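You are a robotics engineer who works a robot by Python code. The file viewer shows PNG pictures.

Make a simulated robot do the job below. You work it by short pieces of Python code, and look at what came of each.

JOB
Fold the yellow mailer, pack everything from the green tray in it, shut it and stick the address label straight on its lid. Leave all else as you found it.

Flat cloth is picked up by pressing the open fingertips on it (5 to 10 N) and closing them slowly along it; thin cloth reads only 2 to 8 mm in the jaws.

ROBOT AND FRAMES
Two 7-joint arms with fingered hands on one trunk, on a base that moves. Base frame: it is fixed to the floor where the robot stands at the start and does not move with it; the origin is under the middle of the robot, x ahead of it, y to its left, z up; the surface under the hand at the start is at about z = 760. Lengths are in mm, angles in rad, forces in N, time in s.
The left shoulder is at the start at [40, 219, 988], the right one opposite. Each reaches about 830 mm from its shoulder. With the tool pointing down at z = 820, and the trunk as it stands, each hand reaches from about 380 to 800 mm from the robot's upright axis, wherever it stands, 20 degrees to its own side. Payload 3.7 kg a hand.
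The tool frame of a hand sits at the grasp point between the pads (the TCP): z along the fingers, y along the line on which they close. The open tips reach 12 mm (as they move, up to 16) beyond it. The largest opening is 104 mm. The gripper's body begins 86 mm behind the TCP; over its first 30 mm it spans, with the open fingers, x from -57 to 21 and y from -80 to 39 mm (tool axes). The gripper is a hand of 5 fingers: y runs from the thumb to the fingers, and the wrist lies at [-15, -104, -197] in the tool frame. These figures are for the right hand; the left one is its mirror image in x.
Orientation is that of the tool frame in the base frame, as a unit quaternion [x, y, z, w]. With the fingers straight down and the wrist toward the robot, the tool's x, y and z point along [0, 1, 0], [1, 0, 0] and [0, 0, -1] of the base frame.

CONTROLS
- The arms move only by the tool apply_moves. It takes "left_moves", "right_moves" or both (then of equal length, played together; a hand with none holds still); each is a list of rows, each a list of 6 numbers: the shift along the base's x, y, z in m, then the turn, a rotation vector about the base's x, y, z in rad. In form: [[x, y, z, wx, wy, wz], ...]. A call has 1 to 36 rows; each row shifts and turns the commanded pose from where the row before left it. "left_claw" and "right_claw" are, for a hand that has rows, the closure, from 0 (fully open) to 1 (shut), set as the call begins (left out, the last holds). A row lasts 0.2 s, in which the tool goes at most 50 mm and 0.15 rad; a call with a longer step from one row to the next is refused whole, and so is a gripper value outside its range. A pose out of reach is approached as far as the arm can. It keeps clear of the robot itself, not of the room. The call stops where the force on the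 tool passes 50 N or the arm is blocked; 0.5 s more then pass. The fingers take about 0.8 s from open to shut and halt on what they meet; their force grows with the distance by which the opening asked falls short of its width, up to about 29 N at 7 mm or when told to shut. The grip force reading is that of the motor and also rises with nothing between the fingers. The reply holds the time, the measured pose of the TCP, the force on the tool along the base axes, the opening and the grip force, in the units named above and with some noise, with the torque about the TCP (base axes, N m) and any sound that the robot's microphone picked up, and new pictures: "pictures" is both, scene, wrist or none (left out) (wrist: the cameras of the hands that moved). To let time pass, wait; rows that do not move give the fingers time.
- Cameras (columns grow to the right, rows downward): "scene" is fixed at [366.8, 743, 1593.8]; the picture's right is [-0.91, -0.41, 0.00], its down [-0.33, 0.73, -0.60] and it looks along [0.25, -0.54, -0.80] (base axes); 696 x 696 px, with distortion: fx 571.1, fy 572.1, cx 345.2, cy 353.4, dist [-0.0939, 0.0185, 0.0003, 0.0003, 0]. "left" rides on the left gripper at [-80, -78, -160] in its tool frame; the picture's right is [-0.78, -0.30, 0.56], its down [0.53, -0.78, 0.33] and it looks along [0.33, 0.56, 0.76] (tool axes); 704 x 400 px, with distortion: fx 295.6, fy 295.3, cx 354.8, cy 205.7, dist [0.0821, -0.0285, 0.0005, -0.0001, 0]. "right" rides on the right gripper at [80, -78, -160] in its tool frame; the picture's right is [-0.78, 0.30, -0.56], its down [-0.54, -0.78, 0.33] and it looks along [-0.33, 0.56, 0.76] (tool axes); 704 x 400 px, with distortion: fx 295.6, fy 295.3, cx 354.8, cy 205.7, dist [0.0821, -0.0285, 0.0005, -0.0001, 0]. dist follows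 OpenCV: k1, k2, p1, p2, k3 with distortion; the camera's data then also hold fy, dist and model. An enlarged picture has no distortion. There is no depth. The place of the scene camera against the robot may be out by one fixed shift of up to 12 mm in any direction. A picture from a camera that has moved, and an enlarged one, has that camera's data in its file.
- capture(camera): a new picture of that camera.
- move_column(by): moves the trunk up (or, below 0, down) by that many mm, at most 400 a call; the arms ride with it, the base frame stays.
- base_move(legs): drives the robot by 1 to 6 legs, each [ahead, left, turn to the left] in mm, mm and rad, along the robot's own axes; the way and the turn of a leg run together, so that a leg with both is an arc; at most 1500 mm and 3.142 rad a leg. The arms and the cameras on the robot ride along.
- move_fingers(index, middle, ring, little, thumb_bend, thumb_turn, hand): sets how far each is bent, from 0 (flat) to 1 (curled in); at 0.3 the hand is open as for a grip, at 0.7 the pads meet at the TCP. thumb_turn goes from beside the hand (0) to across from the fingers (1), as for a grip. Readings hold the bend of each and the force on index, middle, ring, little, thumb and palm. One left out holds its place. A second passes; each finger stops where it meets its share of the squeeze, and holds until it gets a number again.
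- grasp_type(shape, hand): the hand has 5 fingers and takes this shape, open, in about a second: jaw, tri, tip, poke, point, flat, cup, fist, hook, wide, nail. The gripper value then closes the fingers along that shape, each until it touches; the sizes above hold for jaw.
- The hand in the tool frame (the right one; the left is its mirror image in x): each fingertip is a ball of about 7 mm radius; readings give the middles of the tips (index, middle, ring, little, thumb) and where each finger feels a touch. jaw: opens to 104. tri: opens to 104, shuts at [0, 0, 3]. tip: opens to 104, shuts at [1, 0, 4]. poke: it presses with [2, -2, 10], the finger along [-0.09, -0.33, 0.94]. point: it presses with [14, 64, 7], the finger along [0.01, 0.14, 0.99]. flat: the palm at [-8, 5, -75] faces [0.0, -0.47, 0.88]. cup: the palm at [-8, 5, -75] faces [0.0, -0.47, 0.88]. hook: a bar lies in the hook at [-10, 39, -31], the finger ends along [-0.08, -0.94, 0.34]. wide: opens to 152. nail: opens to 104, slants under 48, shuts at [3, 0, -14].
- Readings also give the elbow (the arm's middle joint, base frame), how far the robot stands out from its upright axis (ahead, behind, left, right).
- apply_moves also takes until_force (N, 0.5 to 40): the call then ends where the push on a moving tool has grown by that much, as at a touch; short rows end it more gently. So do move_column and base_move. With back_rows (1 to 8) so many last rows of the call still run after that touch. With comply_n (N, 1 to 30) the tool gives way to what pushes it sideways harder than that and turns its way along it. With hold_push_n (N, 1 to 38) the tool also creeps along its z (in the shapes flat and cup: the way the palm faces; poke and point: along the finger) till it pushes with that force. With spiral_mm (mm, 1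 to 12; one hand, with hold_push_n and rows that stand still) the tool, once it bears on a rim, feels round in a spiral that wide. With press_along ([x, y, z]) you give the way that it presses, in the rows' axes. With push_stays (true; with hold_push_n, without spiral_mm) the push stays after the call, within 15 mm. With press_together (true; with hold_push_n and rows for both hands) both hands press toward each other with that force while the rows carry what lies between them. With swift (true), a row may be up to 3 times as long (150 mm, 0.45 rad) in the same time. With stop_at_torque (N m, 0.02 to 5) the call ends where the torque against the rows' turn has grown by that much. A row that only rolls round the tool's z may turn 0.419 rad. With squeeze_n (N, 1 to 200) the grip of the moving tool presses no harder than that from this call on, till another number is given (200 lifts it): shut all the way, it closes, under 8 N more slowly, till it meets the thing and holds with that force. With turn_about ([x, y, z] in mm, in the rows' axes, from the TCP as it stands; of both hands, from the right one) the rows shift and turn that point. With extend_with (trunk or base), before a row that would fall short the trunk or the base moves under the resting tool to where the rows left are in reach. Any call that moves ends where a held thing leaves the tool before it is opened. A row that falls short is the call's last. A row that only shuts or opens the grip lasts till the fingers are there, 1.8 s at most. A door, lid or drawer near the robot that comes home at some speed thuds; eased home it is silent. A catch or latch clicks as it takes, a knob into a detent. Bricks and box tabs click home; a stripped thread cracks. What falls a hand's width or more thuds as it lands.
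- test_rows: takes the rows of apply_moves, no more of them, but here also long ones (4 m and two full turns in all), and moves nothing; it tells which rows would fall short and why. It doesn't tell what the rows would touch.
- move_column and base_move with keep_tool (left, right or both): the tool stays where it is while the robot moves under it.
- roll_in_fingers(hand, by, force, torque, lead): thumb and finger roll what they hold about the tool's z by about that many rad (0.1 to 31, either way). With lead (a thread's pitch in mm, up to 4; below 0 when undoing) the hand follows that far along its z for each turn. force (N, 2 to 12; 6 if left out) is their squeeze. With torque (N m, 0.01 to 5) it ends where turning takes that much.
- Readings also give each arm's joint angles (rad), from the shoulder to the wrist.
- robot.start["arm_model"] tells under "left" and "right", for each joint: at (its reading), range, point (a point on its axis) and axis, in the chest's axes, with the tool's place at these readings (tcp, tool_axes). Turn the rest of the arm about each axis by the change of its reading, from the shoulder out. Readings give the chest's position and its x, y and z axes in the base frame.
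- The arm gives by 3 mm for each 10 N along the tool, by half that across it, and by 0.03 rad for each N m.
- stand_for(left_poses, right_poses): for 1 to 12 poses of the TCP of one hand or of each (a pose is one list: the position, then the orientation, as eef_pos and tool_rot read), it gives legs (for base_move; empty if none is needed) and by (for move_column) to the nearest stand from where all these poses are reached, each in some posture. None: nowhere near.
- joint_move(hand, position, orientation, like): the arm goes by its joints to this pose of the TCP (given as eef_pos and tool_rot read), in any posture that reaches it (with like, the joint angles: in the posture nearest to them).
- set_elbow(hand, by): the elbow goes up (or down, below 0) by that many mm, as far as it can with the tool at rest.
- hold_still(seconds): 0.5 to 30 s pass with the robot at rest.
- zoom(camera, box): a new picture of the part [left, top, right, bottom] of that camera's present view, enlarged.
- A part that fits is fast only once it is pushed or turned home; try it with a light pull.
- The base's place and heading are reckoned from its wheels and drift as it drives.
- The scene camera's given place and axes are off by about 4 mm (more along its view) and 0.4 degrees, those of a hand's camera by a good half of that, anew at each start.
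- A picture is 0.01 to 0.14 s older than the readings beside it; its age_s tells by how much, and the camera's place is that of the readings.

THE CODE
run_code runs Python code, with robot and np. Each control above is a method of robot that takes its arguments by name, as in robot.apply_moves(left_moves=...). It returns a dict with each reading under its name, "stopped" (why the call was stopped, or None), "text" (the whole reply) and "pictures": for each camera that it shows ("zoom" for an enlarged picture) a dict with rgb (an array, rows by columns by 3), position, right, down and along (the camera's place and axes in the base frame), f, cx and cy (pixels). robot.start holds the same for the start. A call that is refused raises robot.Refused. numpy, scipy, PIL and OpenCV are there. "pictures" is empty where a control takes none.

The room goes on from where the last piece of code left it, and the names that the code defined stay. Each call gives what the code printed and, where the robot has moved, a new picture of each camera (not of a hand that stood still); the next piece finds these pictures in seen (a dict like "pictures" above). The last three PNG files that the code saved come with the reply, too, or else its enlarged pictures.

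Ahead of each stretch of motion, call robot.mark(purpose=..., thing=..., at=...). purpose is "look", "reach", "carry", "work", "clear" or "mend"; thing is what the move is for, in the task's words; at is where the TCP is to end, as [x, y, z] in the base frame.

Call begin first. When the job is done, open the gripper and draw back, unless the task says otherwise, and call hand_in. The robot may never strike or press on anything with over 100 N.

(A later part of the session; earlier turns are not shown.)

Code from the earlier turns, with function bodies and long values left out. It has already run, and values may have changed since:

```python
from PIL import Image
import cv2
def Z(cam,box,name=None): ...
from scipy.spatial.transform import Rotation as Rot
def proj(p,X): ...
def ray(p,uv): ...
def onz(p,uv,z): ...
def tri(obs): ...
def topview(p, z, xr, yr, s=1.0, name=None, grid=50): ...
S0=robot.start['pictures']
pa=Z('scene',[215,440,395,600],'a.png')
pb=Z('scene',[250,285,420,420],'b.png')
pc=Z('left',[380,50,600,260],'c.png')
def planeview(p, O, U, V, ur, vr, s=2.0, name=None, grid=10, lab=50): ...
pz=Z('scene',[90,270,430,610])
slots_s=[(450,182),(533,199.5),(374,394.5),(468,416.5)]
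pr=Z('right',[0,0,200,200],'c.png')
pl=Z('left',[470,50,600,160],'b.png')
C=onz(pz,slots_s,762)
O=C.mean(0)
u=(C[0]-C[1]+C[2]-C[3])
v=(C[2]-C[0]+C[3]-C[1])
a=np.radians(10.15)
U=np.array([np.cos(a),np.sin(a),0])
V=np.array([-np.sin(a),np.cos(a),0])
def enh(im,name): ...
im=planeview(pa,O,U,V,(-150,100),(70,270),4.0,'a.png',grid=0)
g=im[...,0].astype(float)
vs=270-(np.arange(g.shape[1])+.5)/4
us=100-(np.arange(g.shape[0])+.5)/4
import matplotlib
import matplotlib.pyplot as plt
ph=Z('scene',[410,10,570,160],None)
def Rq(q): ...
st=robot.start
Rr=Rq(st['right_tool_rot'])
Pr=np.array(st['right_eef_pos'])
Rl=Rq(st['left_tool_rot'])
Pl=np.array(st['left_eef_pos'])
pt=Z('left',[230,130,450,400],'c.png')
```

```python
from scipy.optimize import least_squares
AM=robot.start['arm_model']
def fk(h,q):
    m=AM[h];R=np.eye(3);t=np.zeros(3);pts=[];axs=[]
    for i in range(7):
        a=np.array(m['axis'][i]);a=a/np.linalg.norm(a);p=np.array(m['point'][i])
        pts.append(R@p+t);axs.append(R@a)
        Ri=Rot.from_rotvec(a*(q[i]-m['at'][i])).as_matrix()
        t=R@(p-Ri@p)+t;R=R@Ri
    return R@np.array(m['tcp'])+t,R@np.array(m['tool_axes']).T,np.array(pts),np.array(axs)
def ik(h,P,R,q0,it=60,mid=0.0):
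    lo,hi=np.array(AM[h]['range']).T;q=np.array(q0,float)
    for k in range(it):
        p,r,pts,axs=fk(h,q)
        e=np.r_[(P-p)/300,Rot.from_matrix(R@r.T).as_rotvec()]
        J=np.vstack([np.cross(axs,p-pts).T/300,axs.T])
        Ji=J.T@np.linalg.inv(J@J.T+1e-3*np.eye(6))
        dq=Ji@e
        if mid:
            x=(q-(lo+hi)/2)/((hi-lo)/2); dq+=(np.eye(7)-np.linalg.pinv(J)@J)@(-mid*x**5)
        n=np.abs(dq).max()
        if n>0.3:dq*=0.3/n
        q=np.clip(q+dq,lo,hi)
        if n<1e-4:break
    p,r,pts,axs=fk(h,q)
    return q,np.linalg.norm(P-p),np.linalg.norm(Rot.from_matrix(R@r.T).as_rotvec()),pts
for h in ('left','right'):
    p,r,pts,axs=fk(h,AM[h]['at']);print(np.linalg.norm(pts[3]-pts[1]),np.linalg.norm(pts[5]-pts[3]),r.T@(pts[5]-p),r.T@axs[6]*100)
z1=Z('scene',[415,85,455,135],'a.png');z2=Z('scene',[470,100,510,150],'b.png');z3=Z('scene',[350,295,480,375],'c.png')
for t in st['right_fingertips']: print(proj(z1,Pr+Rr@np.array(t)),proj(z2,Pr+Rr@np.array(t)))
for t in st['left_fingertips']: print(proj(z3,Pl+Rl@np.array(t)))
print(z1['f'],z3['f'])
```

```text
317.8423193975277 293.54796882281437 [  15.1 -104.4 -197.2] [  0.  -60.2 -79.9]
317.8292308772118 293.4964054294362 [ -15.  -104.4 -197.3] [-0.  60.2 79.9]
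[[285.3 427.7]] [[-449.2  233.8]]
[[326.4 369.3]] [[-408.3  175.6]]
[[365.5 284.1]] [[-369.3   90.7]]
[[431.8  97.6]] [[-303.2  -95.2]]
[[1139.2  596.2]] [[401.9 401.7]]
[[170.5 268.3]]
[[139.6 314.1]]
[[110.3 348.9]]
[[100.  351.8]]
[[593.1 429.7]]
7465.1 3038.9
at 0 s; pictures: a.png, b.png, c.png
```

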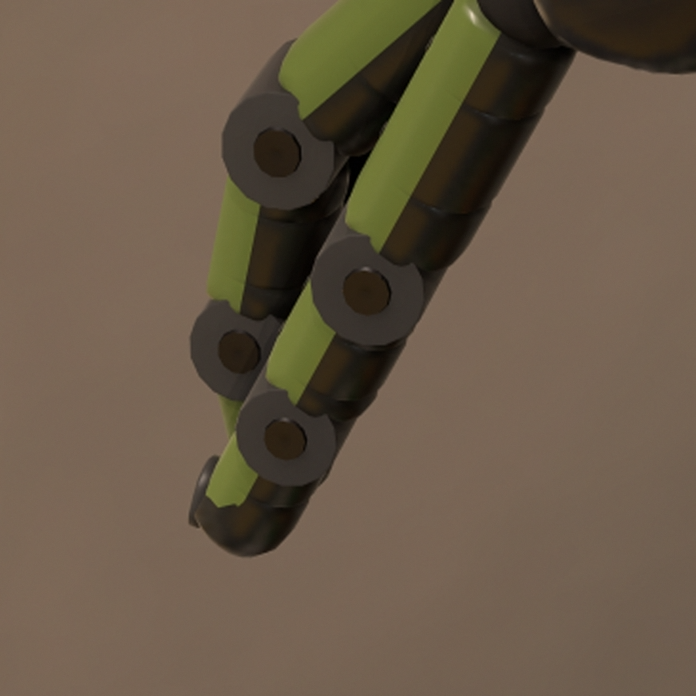

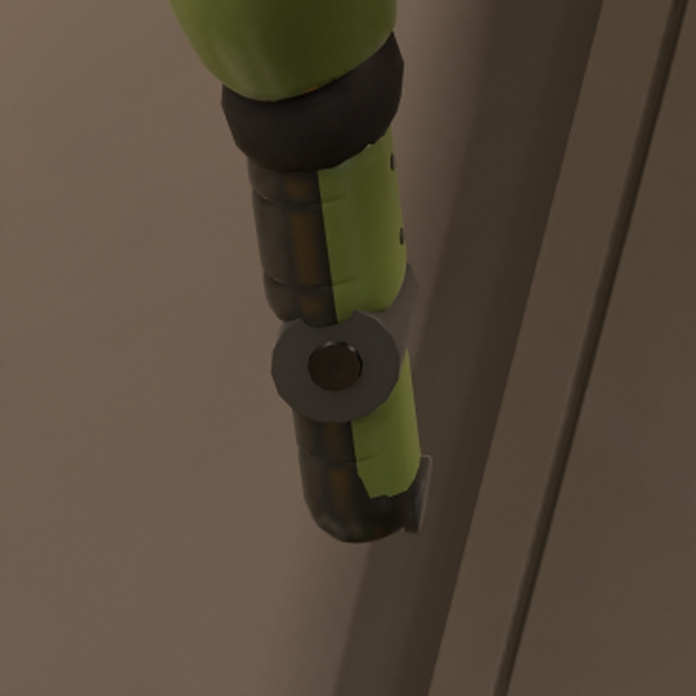

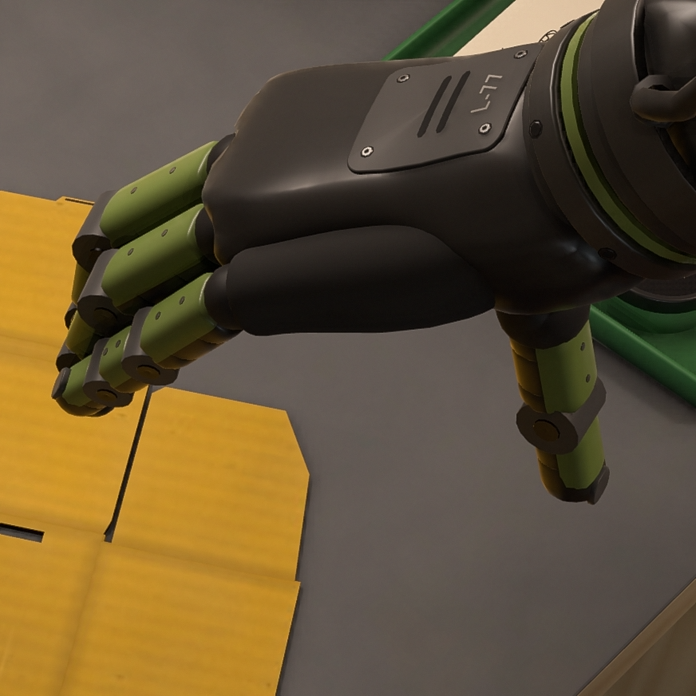

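```python
def corr(p,x):
    # x: shift in camera axes (3), rotation in camera axes (3)
    M=np.array([p['right'],p['down'],p['along']]).T
    u_,_,vt=np.linalg.svd(M);M=u_@vt
    M2=M@Rot.from_rotvec(x[3:]).as_matrix()
    q=dict(p);q['position']=p['position']+M@x[:3];q['right'],q['down'],q['along']=M2.T
    return q
obs_known=[('scene',z1,Pr+Rr@np.array(st['right_fingertips'][0]),(249,507),8),('scene',z2,Pr+Rr@np.array(st['right_fingertips'][4]),(360,488),8),
 ('scene',z3,Pl+Rl@np.array(st['left_fingertips'][4]),(570,476),5),('scene',z3,Pl+Rl@np.array(st['left_fingertips'][3]),(78,394),5)]
feat=[('scene',pz,(38.9,-108.15),(450,182)),('scene',pz,(-38.9,-108.15),(533,199.5)),('scene',pz,(38.9,108.15),(374,394.5)),('scene',pz,(-38.9,108.15),(468,416.5)),
('left',pc,(38.9,-108.15),(237.5,199.5)),('left',pc,(-38.9,-108.15),(299.5,261.5)),('left',pc,(38.9,108.15),(52,371)),
('left',pl,(68.1,-254.5),(206,84)),('left',pl,(-68.1,-254.5),(497,251)),('right',pr,(68.1,-254.5),(273,194)),('right',pr,(-68.1,-254.5),(148,360)),
('scene',pb,(68.1,-254.5),(264,128)),('scene',pa,(68.1,254.5),(22,466)),('scene',pa,(-68.1,254.5),(364,556)),
('scene',pz,(258.5,162.5),(93,392)),('scene',pz,(258.5,-162.5),(249,93)),('left',pc,(258.5,-162.5),(155,41)),('left',pc,(-123.5,-180.8),(484,267))]
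def res(x):
    cam={'scene':x[0:6],'left':x[6:12],'right':x[12:18]};ox,oy,oz,a,s=x[18:23]
    U=np.array([np.cos(a),np.sin(a),0]);V=np.array([-np.sin(a),np.cos(a),0]);r=[]
    for c,p,X,uv,sg in obs_known: r+=list((proj(corr(p,cam[c]),X)[0]-uv)/sg)
    for c,p,m,uv in feat: r+=list((proj(corr(p,cam[c]),np.array([ox,oy,oz])+s*(m[0]*U+m[1]*V))[0]-uv)/1.2)
    r+=list(x[0:3]/9)+list(x[3:6]/0.006)+list(x[6:9]/2)+list(x[9:12]/0.004)+list(x[12:15]/2)+list(x[15:18]/0.004)+[(oz-763)/5]
    return np.array(r)
x0=np.r_[np.zeros(18),620,310,762,0.177,1]
sol=least_squares(res,x0,x_scale=np.r_[[1,1,1,.002,.002,.002]*3,1,1,1,.002,.002]);x=sol.x
np.set_printoptions(precision=4);print(x,np.sqrt(np.diag(np.linalg.inv(sol.jac.T@sol.jac)))[18:]);np.set_printoptions(precision=1);print(res(x))
CAL={'scene':x[0:6].copy(),'left':x[6:12].copy(),'right':x[12:18].copy()}
topview(corr(S0['scene'],CAL['scene']),759,(150,1200),(-450,700),0.9,'a.png')
```

```text
[  4.6398 -12.233   -1.3673  -0.0019   0.0011  -0.0021   1.9947   1.2827  -1.2137   0.0008   0.0016   0.0028   0.4595  -1.78    -1.0197   0.003
  -0.0001   0.0034 619.7787 305.9022 759.8743   0.1793   1.0085] [1.3342 1.418  2.1795 0.0021 0.0043]
[ 0.   0.1  0.4 -0.2  0.  -0.4 -0.   0.4  0.4  0.4  0.3  0.1  0.4  0.2  0.   0.3 -0.   0.1 -0.  -0.7  0.4 -0.8 -0.6  0.5  0.6  0.3  0.5 -0.6 -0.3
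  0.2  0.2  0.2 -0.5 -0.8  0.4 -0.5 -0.8  1.3 -0.7  0.2 -0.8 -0.8  0.4  0.5  0.5 -1.4 -0.2 -0.3  0.2 -0.4  1.   0.6 -0.6  0.2  0.4  0.7  0.2 -0.9
 -0.5  0.7 -0.   0.8 -0.6]
at 0 s; pictures: a.png
```

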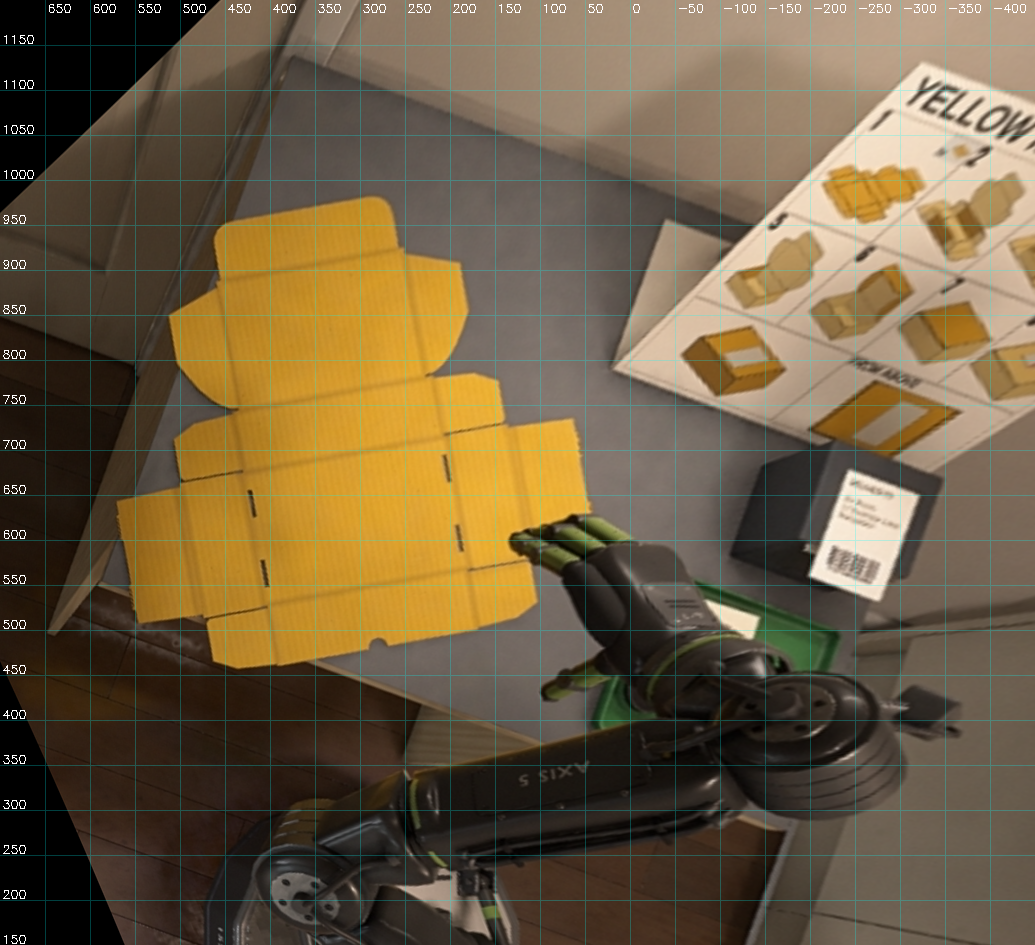

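```python
def CP(p,c): return corr(p,CAL[c])
O=np.array([619.5,306.5,761.5]);A0=0.1793
U=np.array([np.cos(A0),np.sin(A0),0]);V=np.array([-np.sin(A0),np.cos(A0),0]);Zv=np.array([0,0,1.])
pw=CP(Z('scene',[40,230,500,690]),'scene')
planeview(pw,O-2.5*Zv,U,V,(-300,560),(-420,380),1.3,'a.png',grid=50)
topview(CP(S0['scene'],'scene'),250,(-500,700),(-600,800),0.7,'b.png',grid=100)
Z('scene',[420,330,696,650],'c.png')
```

```text
at 0 s; pictures: a.png, b.png, c.png
```

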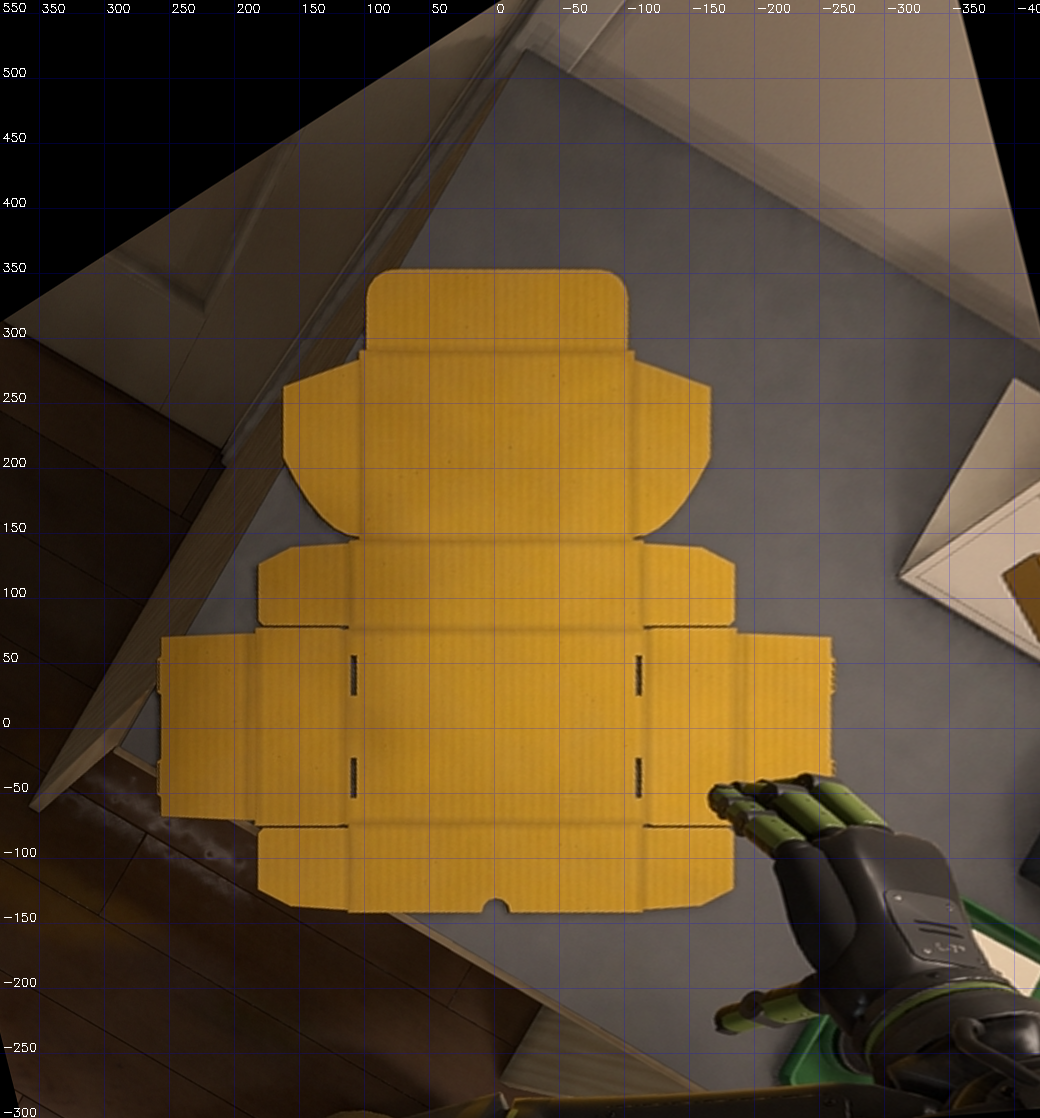

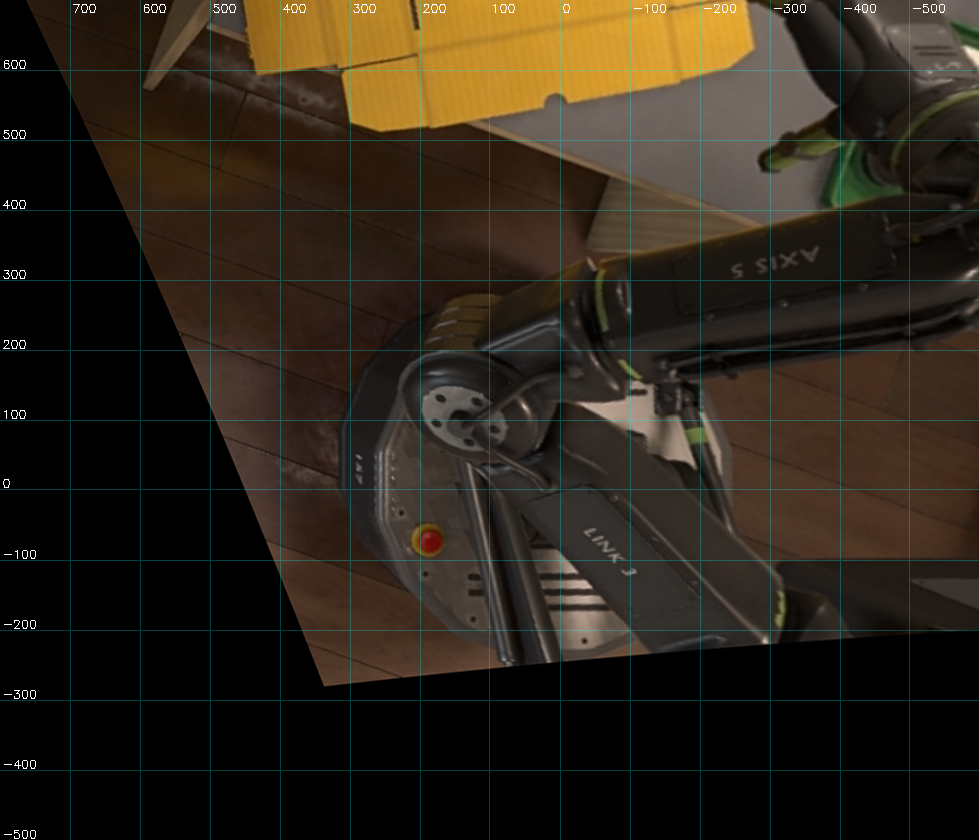

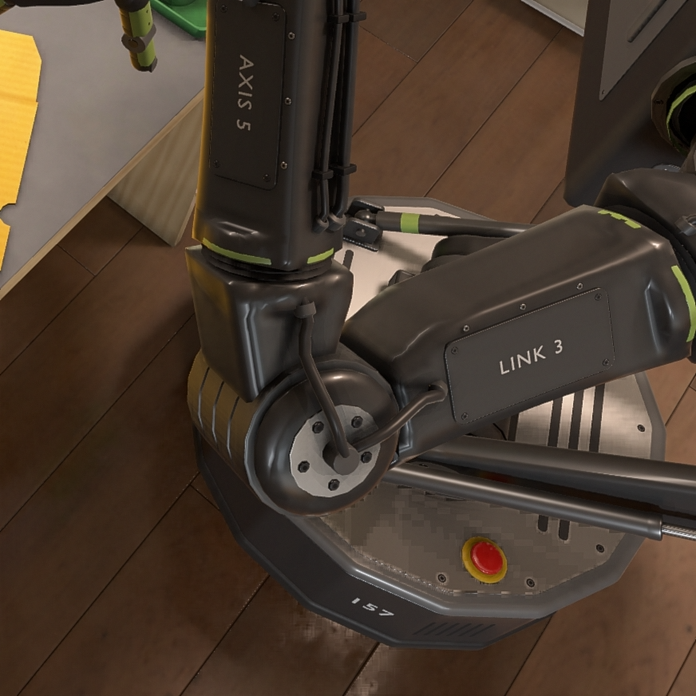

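```python
R0=np.array([[0,1,0],[1,0,0],[0,0,-1.]]).T
def Ori(yaw,pitch=0,roll=0):
    # in a frame with x ahead; yaw of tool y, pitch>0: fingers point more ahead; roll about the pointing direction
    return Rot.from_euler('z',yaw,degrees=True).as_matrix()@Rot.from_euler('x',roll,degrees=True).as_matrix()@Rot.from_euler('y',-pitch,degrees=True).as_matrix()@R0
tipL=np.array([-14,100,-22.]);tipR=np.array([14,100,-22.]);zz=np.zeros(3)
seqL=[((-132,122,-14),-75,0,tipL),((-55,80,52),-70,0,tipL),((-90,160,40),-70,-15,tipL),((-35,100,40),-90,-15,tipL),((248,152,-14),-62,0,tipL),((230,130,60),-65,0,tipL),((120,98,55),-88,10,tipL),((60,95,55),-90,10,tipL),((90,160,40),-95,-15,tipL),((35,100,40),-90,-15,tipL),((-58,245,-14),-75,0,tipL),((0,122,120),-90,0,tipL),((0,155,120),-90,0,zz),((0,111,25),-90,0,zz)]
seqR=[((-17,-35,10),85,0,zz),((-90,-160,40),70,-15,tipR),((90,-160,40),90,-15,tipR),((-40,-245,20),70,-5,tipR),((0,-122,120),90,0,tipR),((0,-111,25),90,0,zz)]
def evalstand(su,sv,hd,dz,verbose=False):
    Rb=Rot.from_euler('z',hd,degrees=True).as_matrix();c=np.array([su,sv,987+dz-761.5]);worst=9;
    for h,seq in (('left',seqL),('right',seqR)):
        q=np.array(AM[h]['at']);lo,hi=np.array(AM[h]['range']).T
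        for p,y,pi,t in seq:
            R=Ori(y,pi);P=np.array(p)-R@t
            q,ep,er,pts=ik(h,Rb.T@(P-c),Rb.T@R,q,it=40,mid=0.15)
            m=min((q-lo).min(),(hi-q).min())-ep/20-er*5;worst=min(worst,m)
            if verbose:print(h,p,np.round(q*100),round(ep,1),round(m,2),'elbow',Rb@pts[3]+c)
    return worst
out=[]
for su in (-420,-460,-500):
  for sv in (0,70,140):
    for hd in (0,-12,-25):
      for dz in (0,80):
        out.append((round(evalstand(su,sv,hd,dz),2),su,sv,hd,dz))
out.sort(reverse=True);print(out[:15])
evalstand(*out[0][1:],verbose=True)
```

```text
[(np.float64(-8.49), -420, 0, 0, 0), (np.float64(-9.0), -420, 0, 0, 80), (np.float64(-9.98), -420, 70, 0, 0), (np.float64(-10.26), -420, 0, -12, 0), (np.float64(-10.53), -420, 70, 0, 80), (np.float64(-10.87), -420, 0, -12, 80), (np.float64(-10.93), -460, 0, -12, 0), (np.float64(-11.71), -500, 70, 0, 0), (np.float64(-12.18), -460, 0, -12, 80), (np.float64(-12.43), -500, 0, -12, 0), (np.float64(-12.46), -460, 70, -12, 80), (np.float64(-12.57), -420, 140, 0, 0), (np.float64(-12.57), -420, 70, -12, 0), (np.float64(-12.61), -460, 70, 0, 0), (np.float64(-12.67), -420, 140, -12, 80)]
left (-132, 122, -14) [ -9. 142. -12. 241. 165. -98. -58.] 0.0 0.11 elbow [-366.5  532.   174.4]
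left (-55, 80, 52) [  76.  113.  -62.  228.  159. -129.  -24.] 0.0 0.23 elbow [-268.8  500.   130.5]
left (-90, 160, 40) [  98.  135.  -78.  230.  174. -144.  -30.] 0.0 0.21 elbow [-304.8  525.2  191.8]
left (-35, 100, 40) [ 137.   97. -120.  194.  176. -149.  -61.] 0.0 0.52 elbow [-190.3  470.6  195.4]
left (248, 152, -14) [ 125.   56. -103.   80.  166. -126. -100.] 0.0 0.75 elbow [-114.4  372.9  150.2]
left (230, 130, 60) [ 135.   59. -103.   94.  166. -137.  -88.] 0.0 0.63 elbow [-113.   381.4  178.4]
left (120, 98, 55) [ 118.   67.  -92.  114.  188. -147. -117.] 0.0 0.54 elbow [-138.4  403.7  139.2]
left (60, 95, 55) [ 108.   82.  -90.  145.  192. -141. -107.] 0.0 0.6 elbow [-174.6  439.5  129.4]
left (90, 160, 40) [ 150.   74. -133.  122.  181. -159. -116.] 0.0 0.41 elbow [-135.6  419.5  215.1]
left (35, 100, 40) [ 151.   84. -137.  163.  181. -145.  -78.] 0.0 0.55 elbow [-155.4  441.8  217.2]
left (-58, 245, -14) [ 105.  155. -126.  192.  209. -104. -116.] 0.0 0.59 elbow [-357.5  535.6  219.5]
left (0, 122, 120) [ 138.  102. -109.  171.  202. -148.  -85.] 0.0 0.53 elbow [-202.9  480.4  202. ]
left (0, 155, 120) [ 146.   91. -112.  181.  199. -142.  -64.] 0.0 0.59 elbow [-173.4  458.4  212.1]
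left (0, 111, 25) [ 126.   84. -119.  186.  179. -124.  -62.] 0.0 0.65 elbow [-163.3  441.6  165.6]
right (-17, -35, 10) [ 128.   67. -126.  192. -157.  114. -300.] 17.0 -3.04 elbow [-129.9 -400.3  156.4]
right (-90, -160, 40) [ 107.  135.  -87.  230. -140.  143. -300.] 17.0 -3.04 elbow [-300.6 -525.4  196.4]
right (90, -160, 40) [ 138.   65. -106.  115. -153.  170. -300.] 47.2 -8.49 elbow [-121.8 -398.   186.8]
right (-40, -245, 20) [  54.  140.  -46.  192. -128.  131. -300.] 37.3 -6.7 elbow [-333.6 -530.4  181.1]
right (0, -122, 120) [ 102.   71.  -44.  166. -147.  188. -300.] 34.0 -6.11 elbow [-161.8 -418.8  112.5]
right (0, -111, 25) [ 102.   68.  -81.  183. -154.  150. -300.] 28.2 -5.06 elbow [-156.7 -407.5  103.6]
at 0 s; pictures: none, as the robot has not moved
```

```python
def evalstand(su,sv,hd,dz,verbose=False):
    Rb=Rot.from_euler('z',hd,degrees=True).as_matrix();c=np.array([su,sv,987+dz-761.5]);worst=9;
    for h,seq in (('left',seqL),('right',seqR)):
        q=np.array([1.3,0.8,-0.9,1.9,1.6,-1.5,-0.3]);lo,hi=np.array(AM[h]['range']).T
        for p,y,pi,t in seq:
            R=Ori(y,pi);P=np.array(p)-R@t
            q,ep,er,pts=ik(h,Rb.T@(P-c),Rb.T@R,q,it=30,mid=0.15)
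            m=min((q-lo).min(),(hi-q).min())-ep/20-er*5;worst=min(worst,m)
            if verbose:print(h,p,np.round(q*100),round(ep,1),round(m,2),'elbow',Rb@pts[3]+c)
    return worst
out=[]
for su in (-430,-460,-490):
  for sv in (-50,0,50,100):
    for hd in (0,-10,-20):
      for dz in (0,80):
        out.append((round(float(evalstand(su,sv,hd,dz)),2),su,sv,hd,dz))
out.sort(reverse=True);print(out[:30])
evalstand(*out[0][1:],verbose=True)
```

```text
[(0.25, -430, 0, 0, 80), (0.23, -460, 0, -10, 80), (0.23, -460, -50, -10, 80), (0.23, -460, -50, -10, 0), (0.22, -430, -50, -10, 80), (0.2, -430, 50, 0, 80), (0.2, -430, -50, 0, 0), (0.19, -460, 50, 0, 0), (0.18, -460, 50, -10, 80), (0.17, -430, 100, 0, 80), (0.16, -460, 100, 0, 0), (0.15, -430, -50, -20, 80), (0.14, -430, 0, 0, 0), (0.14, -430, -50, -10, 0), (0.14, -460, 100, -10, 80), (0.13, -430, 0, -10, 80), (0.13, -460, 0, -10, 0), (0.09, -430, -50, -20, 0), (0.08, -430, 50, 0, 0), (0.08, -430, 50, -10, 80), (0.07, -460, 50, -10, 0), (0.06, -430, 100, 0, 0), (0.06, -430, 100, -10, 80), (0.05, -430, 0, -20, 80), (0.04, -430, 0, -10, 0), (0.03, -460, 100, -10, 0), (0.0, -430, -50, 0, 80), (-0.09, -490, 0, -10, 0), (-0.66, -430, 50, -20, 80), (-0.71, -430, 0, -20, 0)]
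left (-132, 122, -14) [ 47. 140. -98. 226. 151. -73. -66.] 0.0 0.25 elbow [-350.6  528.9  249.9]
left (-55, 80, 52) [  72.  116.  -89.  221.  146. -104.  -35.] 0.0 0.31 elbow [-289.4  503.5  209. ]
left (-90, 160, 40) [  82.  134.  -92.  227.  153. -125.  -37.] 0.0 0.25 elbow [-318.7  523.8  254.8]
left (-35, 100, 40) [ 112.   94. -114.  189.  159. -141.  -69.] 0.0 0.59 elbow [-206.   463.8  225.8]
left (248, 152, -14) [ 118.   41.  -93.   50.  160. -120. -123.] 0.0 0.46 elbow [-112.4  329.8  203.1]
left (230, 130, 60) [ 121.   51.  -93.   81.  157. -130. -101.] 0.0 0.71 elbow [-121.2  360.4  218.1]
left (120, 98, 55) [ 105.   58.  -85.   99.  178. -143. -134.] 0.0 0.57 elbow [-148.2  380.2  181.2]
left (60, 95, 55) [  92.   73.  -84.  132.  182. -137. -122.] 0.0 0.63 elbow [-188.2  420.3  168.6]
left (90, 160, 40) [ 129.   69. -120.  115.  166. -153. -124.] 0.0 0.48 elbow [-143.7  407.3  243.5]
left (35, 100, 40) [ 128.   80. -128.  157.  166. -139.  -85.] 0.0 0.62 elbow [-165.9  433.6  244.2]
left (-58, 245, -14) [  73.  143. -112.  179.  203.  -91. -127.] 0.0 0.72 elbow [-344.7  530.6  266.6]
left (0, 122, 120) [ 114.   99. -102.  169.  189. -140.  -95.] 0.0 0.61 elbow [-217.3  475.6  238.3]
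left (0, 155, 120) [ 123.   90. -108.  181.  184. -134.  -73.] 0.0 0.66 elbow [-190.   456.5  244.6]
left (0, 111, 25) [ 106.   79. -116.  178.  166. -117.  -74.] 0.0 0.73 elbow [-181.8  432.   199.1]
right (-17, -35, 10) [  99.   62. -115.  184.  139. -115.  -43.] 0.0 0.67 elbow [-162.4 -388.3  165. ]
right (-90, -160, 40) [  93.  135. -105.  227.  154. -122.  -37.] 0.0 0.25 elbow [-317.1 -525.5  263.4]
right (90, -160, 40) [ 128.   74. -120.  123.  166. -149. -113.] 0.0 0.52 elbow [-153.4 -419.8  242.5]
right (-40, -245, 20) [  82.  145. -107.  189.  188. -100.  -98.] 0.0 0.63 elbow [-345.5 -532.5  276.1]
right (0, -122, 120) [ 113.   99. -101.  169.  188. -140.  -94.] 0.0 0.6 elbow [-216.9 -475.6  236.7]
right (0, -111, 25) [ 105.   79. -114.  178.  164. -119.  -73.] 0.0 0.73 elbow [-182.2 -431.1  195.1]
at 0 s; pictures: none, as the robot has not moved
```

```python
SC=CP(S0['scene'],'scene');RC=CP(S0['right'],'right')
print('card top right',tri([(SC,(376,80)),(RC,(490,182))]))
print('card bottom l/r',onz(SC,[(300,275)],759),onz(RC,[(179,96),(332,272)],759))
print('card title Y', )
n_=np.array([0.9385,-0.345,0]);e_=np.array([0.345,0.9385,0])
# card top left: on plane e = const
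bl=onz(SC,[(300,275)],759)[0]; v=ray(SC,(244,148))[0]; t=(bl@e_-SC['position']@e_)/(v@e_); print('top left',SC['position']+t*v)
# cabinet: foot line on floor, top edge in same e
f=onz(SC,[(590,305),(640,330)],0);print(f,f@e_)
for zt in (850,900,950):
    w=onz(SC,[(615,58),(690,98)],zt);print(zt,w,w@e_)
Rb=Rot.from_euler('z',np.degrees(A0)-3,degrees=True).as_matrix();c=O-445*U+10*V;c[2]=987+60;print(c)
RM=np.array([U,V,Zv]).T
Pt=O+RM@np.array([-17,-35,110]);Rt=RM@Ori(85)
qt,ep,er,pts=ik('right',Rb.T@(Pt-c),Rb.T@Rt,[1.3,0.8,-0.9,1.9,1.6,-1.5,-0.3],mid=0.15);print(qt*100,ep)
q0=np.array(AM['right']['at']);p0=Rb@fk('right',q0)[0]+c
for s in np.linspace(0,1,11):
    p,r,pts,_=fk('right',q0+s*(qt-q0));p=Rb@p+c;d=(Pt-p0);k=np.clip((p-p0)@d/(d@d),0,1)
    print(round(s,1),p,round(np.linalg.norm(p-p0-k*d)),Rb@pts[3]+c)
print('left hand after drive',Rb@fk('left',AM['left']['at'])[0]+c)
```

```text
card top right (array([ 798.6, -386.3,  988.6]), [6.412367006992855, 6.412367006992699])
card bottom l/r [[789.3  18.9 759. ]] [[ 787.9   23.4  759. ]
 [ 662.8 -314.1  759. ]]
card title Y
top left [912.5 -26.4 997. ]
[[ 100.1 -944.4   -0. ]
 [ -95.7 -900.5    0. ]] [-851.8 -878.1]
850 [[  324.4 -1057.7   850. ]
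 [  107.9  -925.9   850. ]] [-880.7 -831.7]
900 [[ 327.2 -938.7  900. ]
 [ 125.1 -815.6  900. ]] [-768.1 -722.3]
950 [[ 330.  -819.7  950. ]
 [ 142.3 -705.3  950. ]] [-655.4 -612.9]
[ 179.9  237.  1047. ]
[ 131.8   57.2 -117.1  178.7  165.4 -126.6  -38.8] 0.0001780512330412908
0.0 [ 756.1  110.4 1101. ] 0 [ 526.1 -108.9 1115.5]
0.1 [ 717.8  217.9 1099.1] 87 [ 529.6 -107.3 1103.1]
0.2 [ 662.7  296.3 1138.7] 181 [ 532.4 -105.8 1090.5]
0.3 [ 628.4  332.8 1207.5] 261 [ 534.7 -104.4 1077.7]
0.4 [ 640.9  333.4 1273.7] 302 [ 536.3 -103.1 1064.8]
0.5 [ 698.4  316.2 1300.1] 292 [ 537.3 -101.8 1051.8]
0.6 [ 771.6  300.5 1263.3] 250 [ 537.7 -100.6 1038.7]
0.7 [ 818.1  295.7 1167.1] 206 [ 537.5  -99.6 1025.6]
0.8 [ 805.1  297.9 1042.3] 167 [ 536.6  -98.5 1012.4]
0.9 [727.2 293.7 932. ] 103 [535.2 -97.6 999.3]
1.0 [609.  269.  871.5] 0 [533.  -96.7 986.3]
left hand after drive [ 612.4  555.2 1049. ]
at 0 s; pictures: none, as the robot has not moved
```

```python
v=ray(SC,(655,421))[0]
for y in (-150,-100,0,100,150):
    t=(y-SC['position'][1])/v[1];print(SC['position']+t*v)
print(evalstand(-455,30,-2,0,verbose=True))
Z('scene',[560,200,696,470],'a.png')
```

```text
[ -26.8 -150.   474.5]
[  -4.5 -100.   538.3]
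[ 40.    0.  666.1]
[ 84.5 100.  793.8]
[106.8 150.  857.7]
left (-132, 122, -14) [ 67. 138. -88. 235. 159. -94. -45.] 0.0 0.16 elbow [-342.3  554.   176.5]
left (-55, 80, 52) [  98.  108.  -87.  220.  156. -122.  -18.] 0.0 0.31 elbow [-257.2  515.   146.9]
left (-90, 160, 40) [ 118.  125.  -99.  224.  169. -143.  -23.] 0.0 0.28 elbow [-288.2  539.4  193. ]
left (-35, 100, 40) [ 141.   89. -124.  183.  174. -148.  -60.] 0.0 0.53 elbow [-187.7  473.6  198.5]
left (248, 152, -14) [ 133.   43. -104.   54.  166. -126. -108.] 0.0 0.5 elbow [-115.8  352.9  164.8]
left (230, 130, 60) [ 140.   47. -102.   72.  163. -137.  -94.] 0.0 0.64 elbow [-117.2  367.   188.6]
left (120, 98, 55) [ 122.   57.  -91.   98.  183. -147. -120.] 0.0 0.53 elbow [-141.   396.9  144.3]
left (60, 95, 55) [ 112.   73.  -90.  133.  187. -142. -107.] 0.0 0.59 elbow [-174.8  438.9  129.3]
left (90, 160, 40) [ 150.   64. -129.  106.  176. -161. -118.] 0.0 0.39 elbow [-138.   412.5  212.6]
left (35, 100, 40) [ 150.   75. -135.  150.  178. -147.  -79.] 0.0 0.54 elbow [-156.5  439.7  213.9]
left (-58, 245, -14) [ 104.  147. -122.  189.  202. -104. -105.] 0.0 0.62 elbow [-351.4  559.3  206.9]
left (0, 122, 120) [ 140.   93. -110.  162.  197. -148.  -83.] 0.0 0.53 elbow [-199.3  484.7  200.6]
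left (0, 155, 120) [ 147.   82. -114.  170.  194. -142.  -64.] 0.0 0.59 elbow [-172.7  459.2  212.3]
left (0, 111, 25) [ 129.   75. -120.  173.  176. -125.  -63.] 0.0 0.76 elbow [-164.4  440.7  165.3]
right (-17, -35, 10) [ 118.   62. -111.  177.  159. -127.  -48.] 0.0 0.74 elbow [-178.9 -369.1  131.9]
right (-90, -160, 40) [ 124.  130. -106.  212.  176. -143.  -46.] 0.0 0.4 elbow [-336.8 -495.3  202.3]
right (90, -160, 40) [ 151.   64. -129.   97.  176. -163. -125.] 0.0 0.38 elbow [-164.4 -373.   215.7]
right (-40, -245, 20) [ 115.  139. -114.  175.  196. -127.  -98.] 0.0 0.73 elbow [-362.2 -501.5  202.9]
right (0, -122, 120) [ 143.   92. -112.  148.  201. -156. -100.] 0.0 0.45 elbow [-226.8 -438.7  205.1]
right (0, -111, 25) [ 129.   78. -118.  167.  184. -131.  -79.] 0.0 0.7 elbow [-199.9 -407.6  166.7]
0.161246297706
at 0 s; pictures: a.png
```

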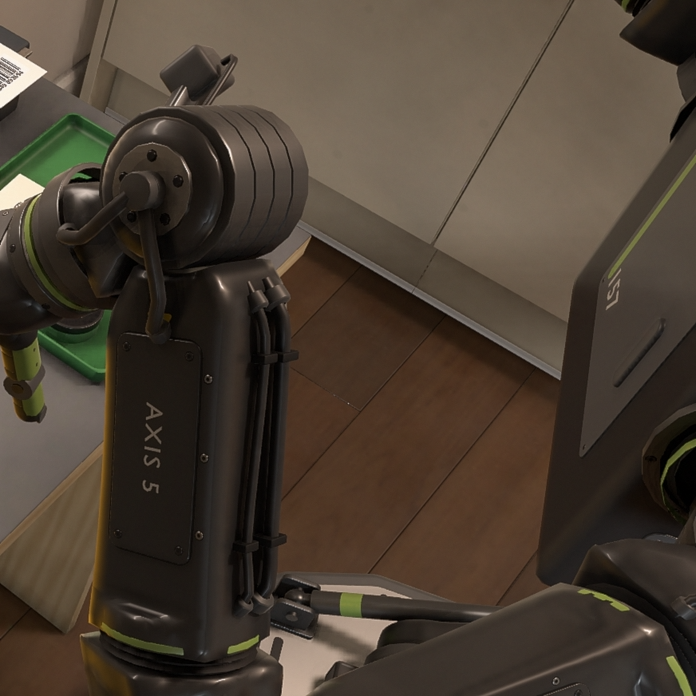

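```python
robot.mark(purpose="reach",thing="yellow mailer",at=[600,560,988])
r=robot.base_move(legs=[[182,233,0.143]])
print(r['text']);last=r
```

```text
time: 2.5
left_eef_pos: [602.1, 572.9, 985.4]
left_tool_rot: [0.654, 0.757, -0.003, -0.001]
left_ft_force: [0.5, 0.7, 0.1]
left_torque: [-0.02, 0.01, 0.0]
left_grip_width: 103.7
left_gripper_force: 0.1
left_shape: jaw
left_bend: [0.3, 0.3, 0.3, 0.3, 0.3, 0.97]
left_finger forces: [0.0, 0.0, 0.0, 0.0, 0.1, 0.0]
left_fingertips: [[-6.4, 57.6, 3.6], [10.8, 59.2, 4.1], [27.7, 60.5, -0.1], [43.2, 57.4, -18.3], [0.3, -59.2, 2.2]]
left_joint angles: [1.391, 0.806, -0.583, 1.906, 1.126, -2.011, 0.723]
left_elbow: [373.4, 718.7, 962.1]
right_eef_pos: [755.4, 130.2, 1038.7]
right_tool_rot: [0.654, 0.756, -0.002, 0.0]
right_ft_force: [-0.6, 0.5, 0.0]
right_torque: [0.04, 0.0, -0.01]
right_grip_width: 103.4
right_gripper_force: 0.1
right_shape: jaw
right_bend: [0.3, 0.3, 0.3, 0.3, 0.3, 0.97]
right_finger forces: [0.0, 0.0, 0.0, 0.1, 0.0, 0.0]
right_fingertips: [[6.4, 58.5, 3.5], [-10.7, 58.4, 4.0], [-27.8, 59.0, 0.6], [-42.9, 57.2, -19.0], [0.5, -58.9, 2.4]]
right_joint angles: [1.785, 0.607, -1.042, 1.452, -1.958, 1.782, -2.435]
right_elbow: [523.3, -94.0, 1056.0]
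trunk travel left (down, up): [-225.0, 246.0]
robot x, y, heading: [175.0, 242.8, 0.147]
stands out: [636.0, 427.0, 521.0, 464.0]
chest position: [173.4, 245.4, 987.1]
chest axes: [[0.9892, 0.1462, -0.0022], [-0.1462, 0.9893, -0.0007], [0.002, 0.0011, 1.0]]
at 2 s; pictures: scene, right, left
```

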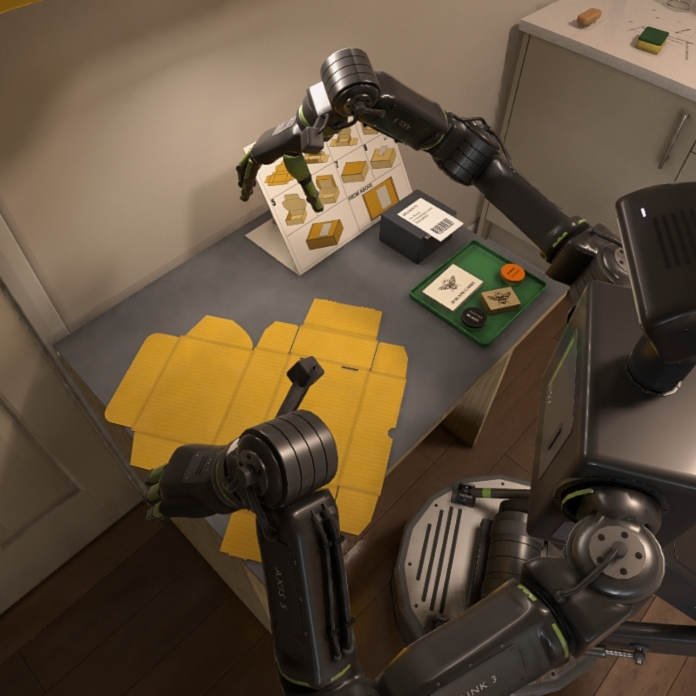

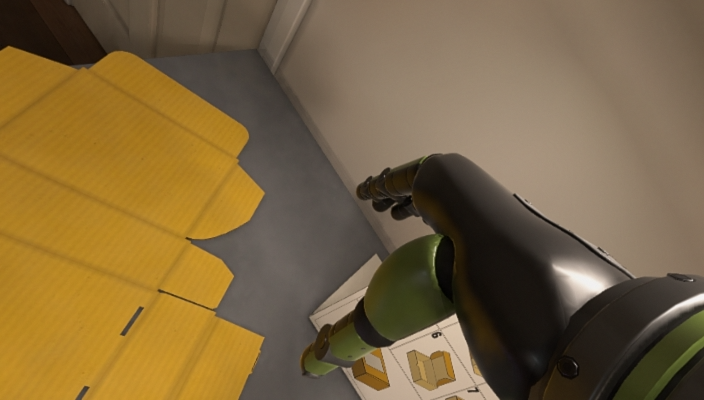

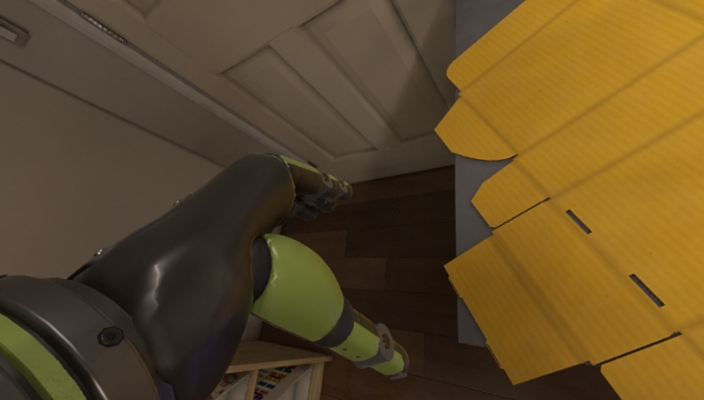

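```python
S1=dict(seen)
tray0=Z('scene',[400,225,560,355],'a.png')
l1=Z('left',[420,100,704,400],'b.png')
r1=Z('right',[0,120,300,400],'c.png')
def M2B(p): return O+RM@np.asarray(p,float)
for nm,p,c in (('l',l1,'left'),('r',r1,'right')):
    for m in [(38.9,-108.15),(-38.9,-108.15),(38.9,108.15),(-38.9,108.15),(68.1,254.5),(-68.1,254.5),(68.1,-254.5),(258.5,162.5),(258.5,-162.5)]:
        uv=proj(CP(p,c),M2B([m[0]*1.006,m[1]*1.006,0]))[0]
        if 0<uv[0]<704 and 0<uv[1]<400: print(nm,m,uv)
print(tri([(CP(S1['left'],'left'),(331,357)),(CP(S0['left'],'left'),(279,381))]))
```

```text
l (38.9, 108.15) [524.1 160.7]
l (-38.9, 108.15) [608.8 249.3]
l (68.1, 254.5) [347.6 220.3]
l (-68.1, 254.5) [437.2 375.5]
l (258.5, 162.5) [333.6  36.6]
r (38.9, -108.15) [203.4 295.6]
r (68.1, -254.5) [387.5 321.4]
r (258.5, -162.5) [387.8 111.8]
(array([ 656.7, 1386.2,  -30.1]), [4.3755915247924415, 4.375591524792544])
at 2 s; pictures: a.png, b.png, c.png
```

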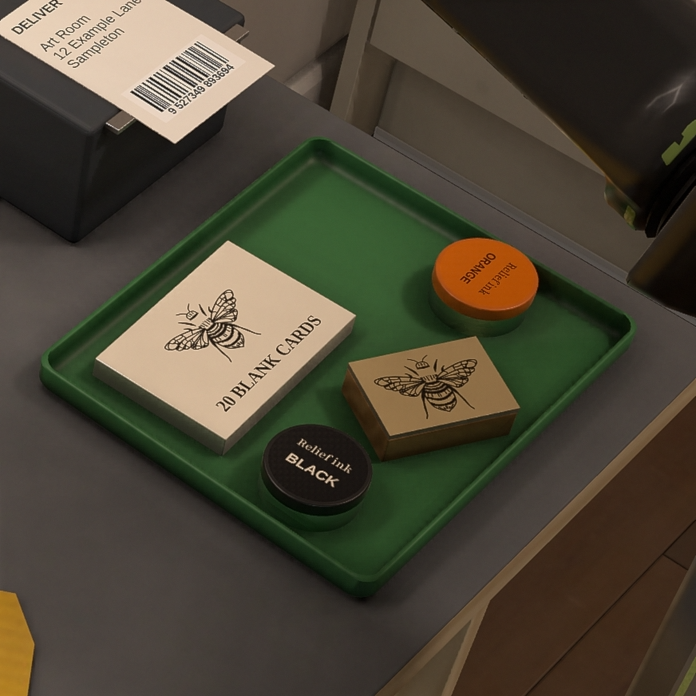

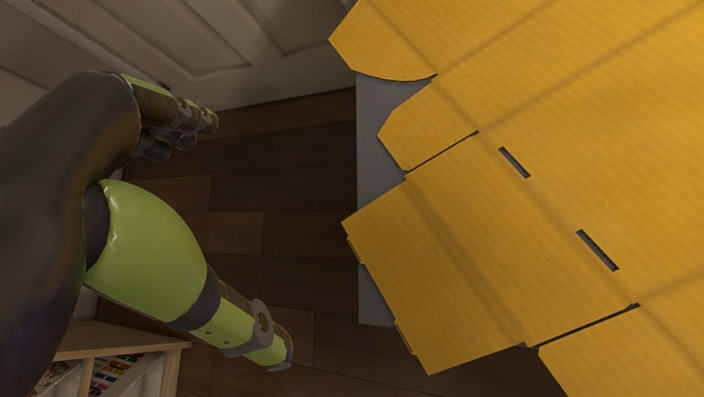

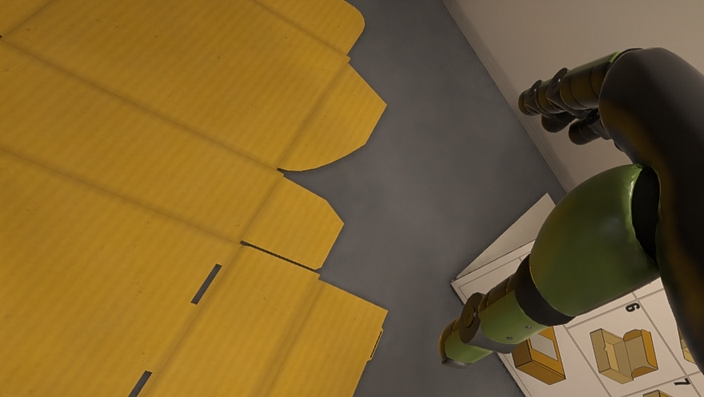

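```python
y1=Z('scene',[230,160,330,220],'a.png');y2=Z('scene',[135,470,195,530],'b.png')
def pose(r,h): return np.array(r[h+'_eef_pos'],float),Rq(r[h+'_tool_rot'])
def tips(r,h):
    P,R=pose(r,h);return P+np.array(r[h+'_fingertips'])@R.T
print(proj(CP(y1,'scene'),tips(last,'right')));print(proj(CP(y2,'scene'),tips(last,'left')))
st1=last
```

```text
[[ 69.9 413.5]
 [ 99.4 369.1]
 [122.9 311.2]
 [143.  201.2]
 [571.6 486.6]]
[[ 413.1  208.5]
 [ 324.4  358.6]
 [ 224.2  494.1]
 [ 125.7  583.3]
 [1438.   565.3]]
at 2 s; pictures: a.png, b.png
```

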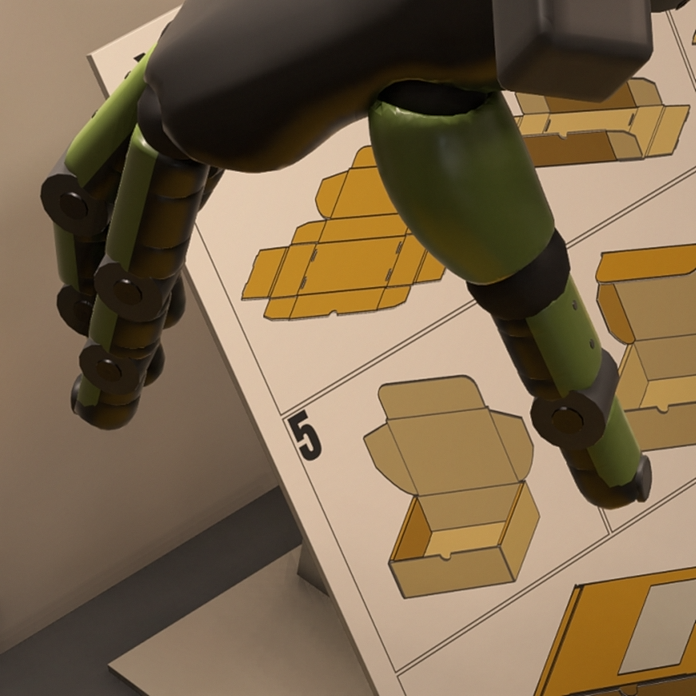

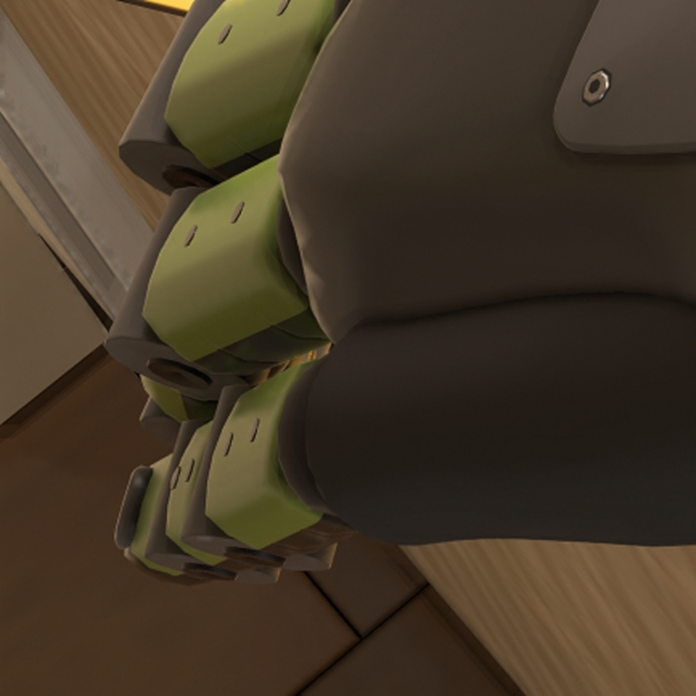

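```python
def drift(p,d):
    # carry a camera from the start frame into the present one
    Rz=Rot.from_euler('z',d[2]).as_matrix();c0=np.array([600,300,0.]);q=dict(p)
    q['position']=Rz@(p['position']-c0)+c0+np.array([d[0],d[1],0])
    for k in ('right','down','along'):q[k]=Rz@p[k]
    return q
known1=[('scene',y1,tips(st1,'right')[0],(107,398),4),('scene',y1,tips(st1,'right')[4],(609,474),4),('scene',y2,tips(st1,'left')[3],(190,525),15)]
feat1=[('left',l1,(38.9,108.15),(514,162.5)),('left',l1,(-38.9,108.15),(598,250)),('left',l1,(68.1,254.5),(341,223)),('left',l1,(-68.1,254.5),(429,375)),('left',l1,(258.5,162.5),(329,39)),
('right',r1,(38.9,-108.15),(206.5,284)),('right',r1,(68.1,-254.5),(388,311)),('right',r1,(258.5,-162.5),(387,104))]
def res(x):
    cam={'scene':x[0:6],'left':x[6:12],'right':x[12:18]};ox,oy,oz,a,s=x[18:23];d=x[23:26]
    U=np.array([np.cos(a),np.sin(a),0]);V=np.array([-np.sin(a),np.cos(a),0]);r=[]
    W=lambda m:np.array([ox,oy,oz])+s*(m[0]*U+m[1]*V)
    for c,p,X,uv,sg in obs_known: r+=list((proj(corr(p,cam[c]),X)[0]-uv)/sg)
    for c,p,X,uv,sg in known1: r+=list((proj(drift(corr(p,cam[c]),d),X)[0]-uv)/sg)
    for c,p,m,uv in feat: r+=list((proj(drift(corr(p,cam[c]),d),W(m))[0]-uv)/1.2)
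    for c,p,m,uv in feat1: r+=list((proj(corr(p,cam[c]),W(m))[0]-uv)/1.2)
    r+=list(x[0:3]/9)+list(x[3:6]/0.006)+list(x[6:9]/2)+list(x[9:12]/0.004)+list(x[12:15]/2)+list(x[15:18]/0.004)+[(oz-763)/5]
    return np.array(r)
x0=np.r_[x[:23],0,0,0]
sol=least_squares(res,x0,x_scale=np.r_[[1,1,1,.002,.002,.002]*3,1,1,1,.002,.002,1,1,.002]);x=sol.x
np.set_printoptions(precision=4);print(x,np.sqrt(np.diag(np.linalg.inv(sol.jac.T@sol.jac)))[18:]);np.set_printoptions(precision=1);print(res(x))
CAL={'scene':x[0:6].copy(),'left':x[6:12].copy(),'right':x[12:18].copy()};DR=x[23:26].copy()
def CP(p,c): return drift(corr(p,CAL[c]),DR) if c=='scene' else corr(p,CAL[c])
def setM(o,a):
    global O,A0,U,V,RM
    O=np.array(o,float);A0=a;U=np.array([np.cos(a),np.sin(a),0]);V=np.array([-np.sin(a),np.cos(a),0]);RM=np.array([U,V,Zv]).T
setM(x[18:21],x[21])
def B2M(p): return (np.asarray(p,float)-O)@RM
print(B2M(onz(CP(l1,'left'),[(359,322),(357,75),(394,327),(520,344)],O[2]-2.7)))
print(B2M(onz(CP(pa,'scene'),[(198,608),(655,152),(0,385)],O[2]-2.7)))
```

```text
[  3.9313 -12.1487  -1.8805  -0.0021   0.0016  -0.0025   2.4412   1.083   -0.8324  -0.      -0.0009   0.0019  -0.8317  -1.8573  -1.7773   0.001
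  -0.0013   0.0076 623.1839 312.8185 760.9654   0.188    1.0072   3.7927   5.7256   0.0085] [0.9118 1.2361 1.8911 0.0021 0.0031 0.7379 1.0002 0.0022]
[ 0.2  0.   0.6 -0.2  0.2 -0.6  0.2  0.2  0.3  0.3 -0.3  0.2 -0.8  0.1  0.3  0.4  0.2  0.1  0.4  0.1  0.   0.3 -0.3  0.4 -0.4 -0.3 -0.1 -0.6 -0.4
  0.4  1.   0.8  0.7 -1.1  0.8  0.   0.   0.2 -0.4 -0.8  0.5 -0.6 -0.8  1.3 -0.8  0.2 -0.7 -0.9  0.3  1.2  0.4 -0.9 -0.4 -1.   0.3 -1.2  0.6  0.1
 -1.4  0.1 -1.6  1.2  0.1 -0.3 -0.9 -0.3  0.4 -1.3 -0.2 -0.4  0.3 -0.4  1.2  0.5 -0.4 -0.  -0.2  0.5 -0.4 -0.9 -0.9  0.3 -0.3  1.9 -0.4]
[[-14.6 287.8  -2.7]
 [197.5 162.3  -2.7]
 [-29.3 262.8  -2.7]
 [-72.2 188.6  -2.7]]
[[ -13.6  288.9   -2.7]
 [-141.1   68.3   -2.7]
 [  89.2  228.5   -2.7]]
at 2 s; pictures: none, as the robot has not moved
```

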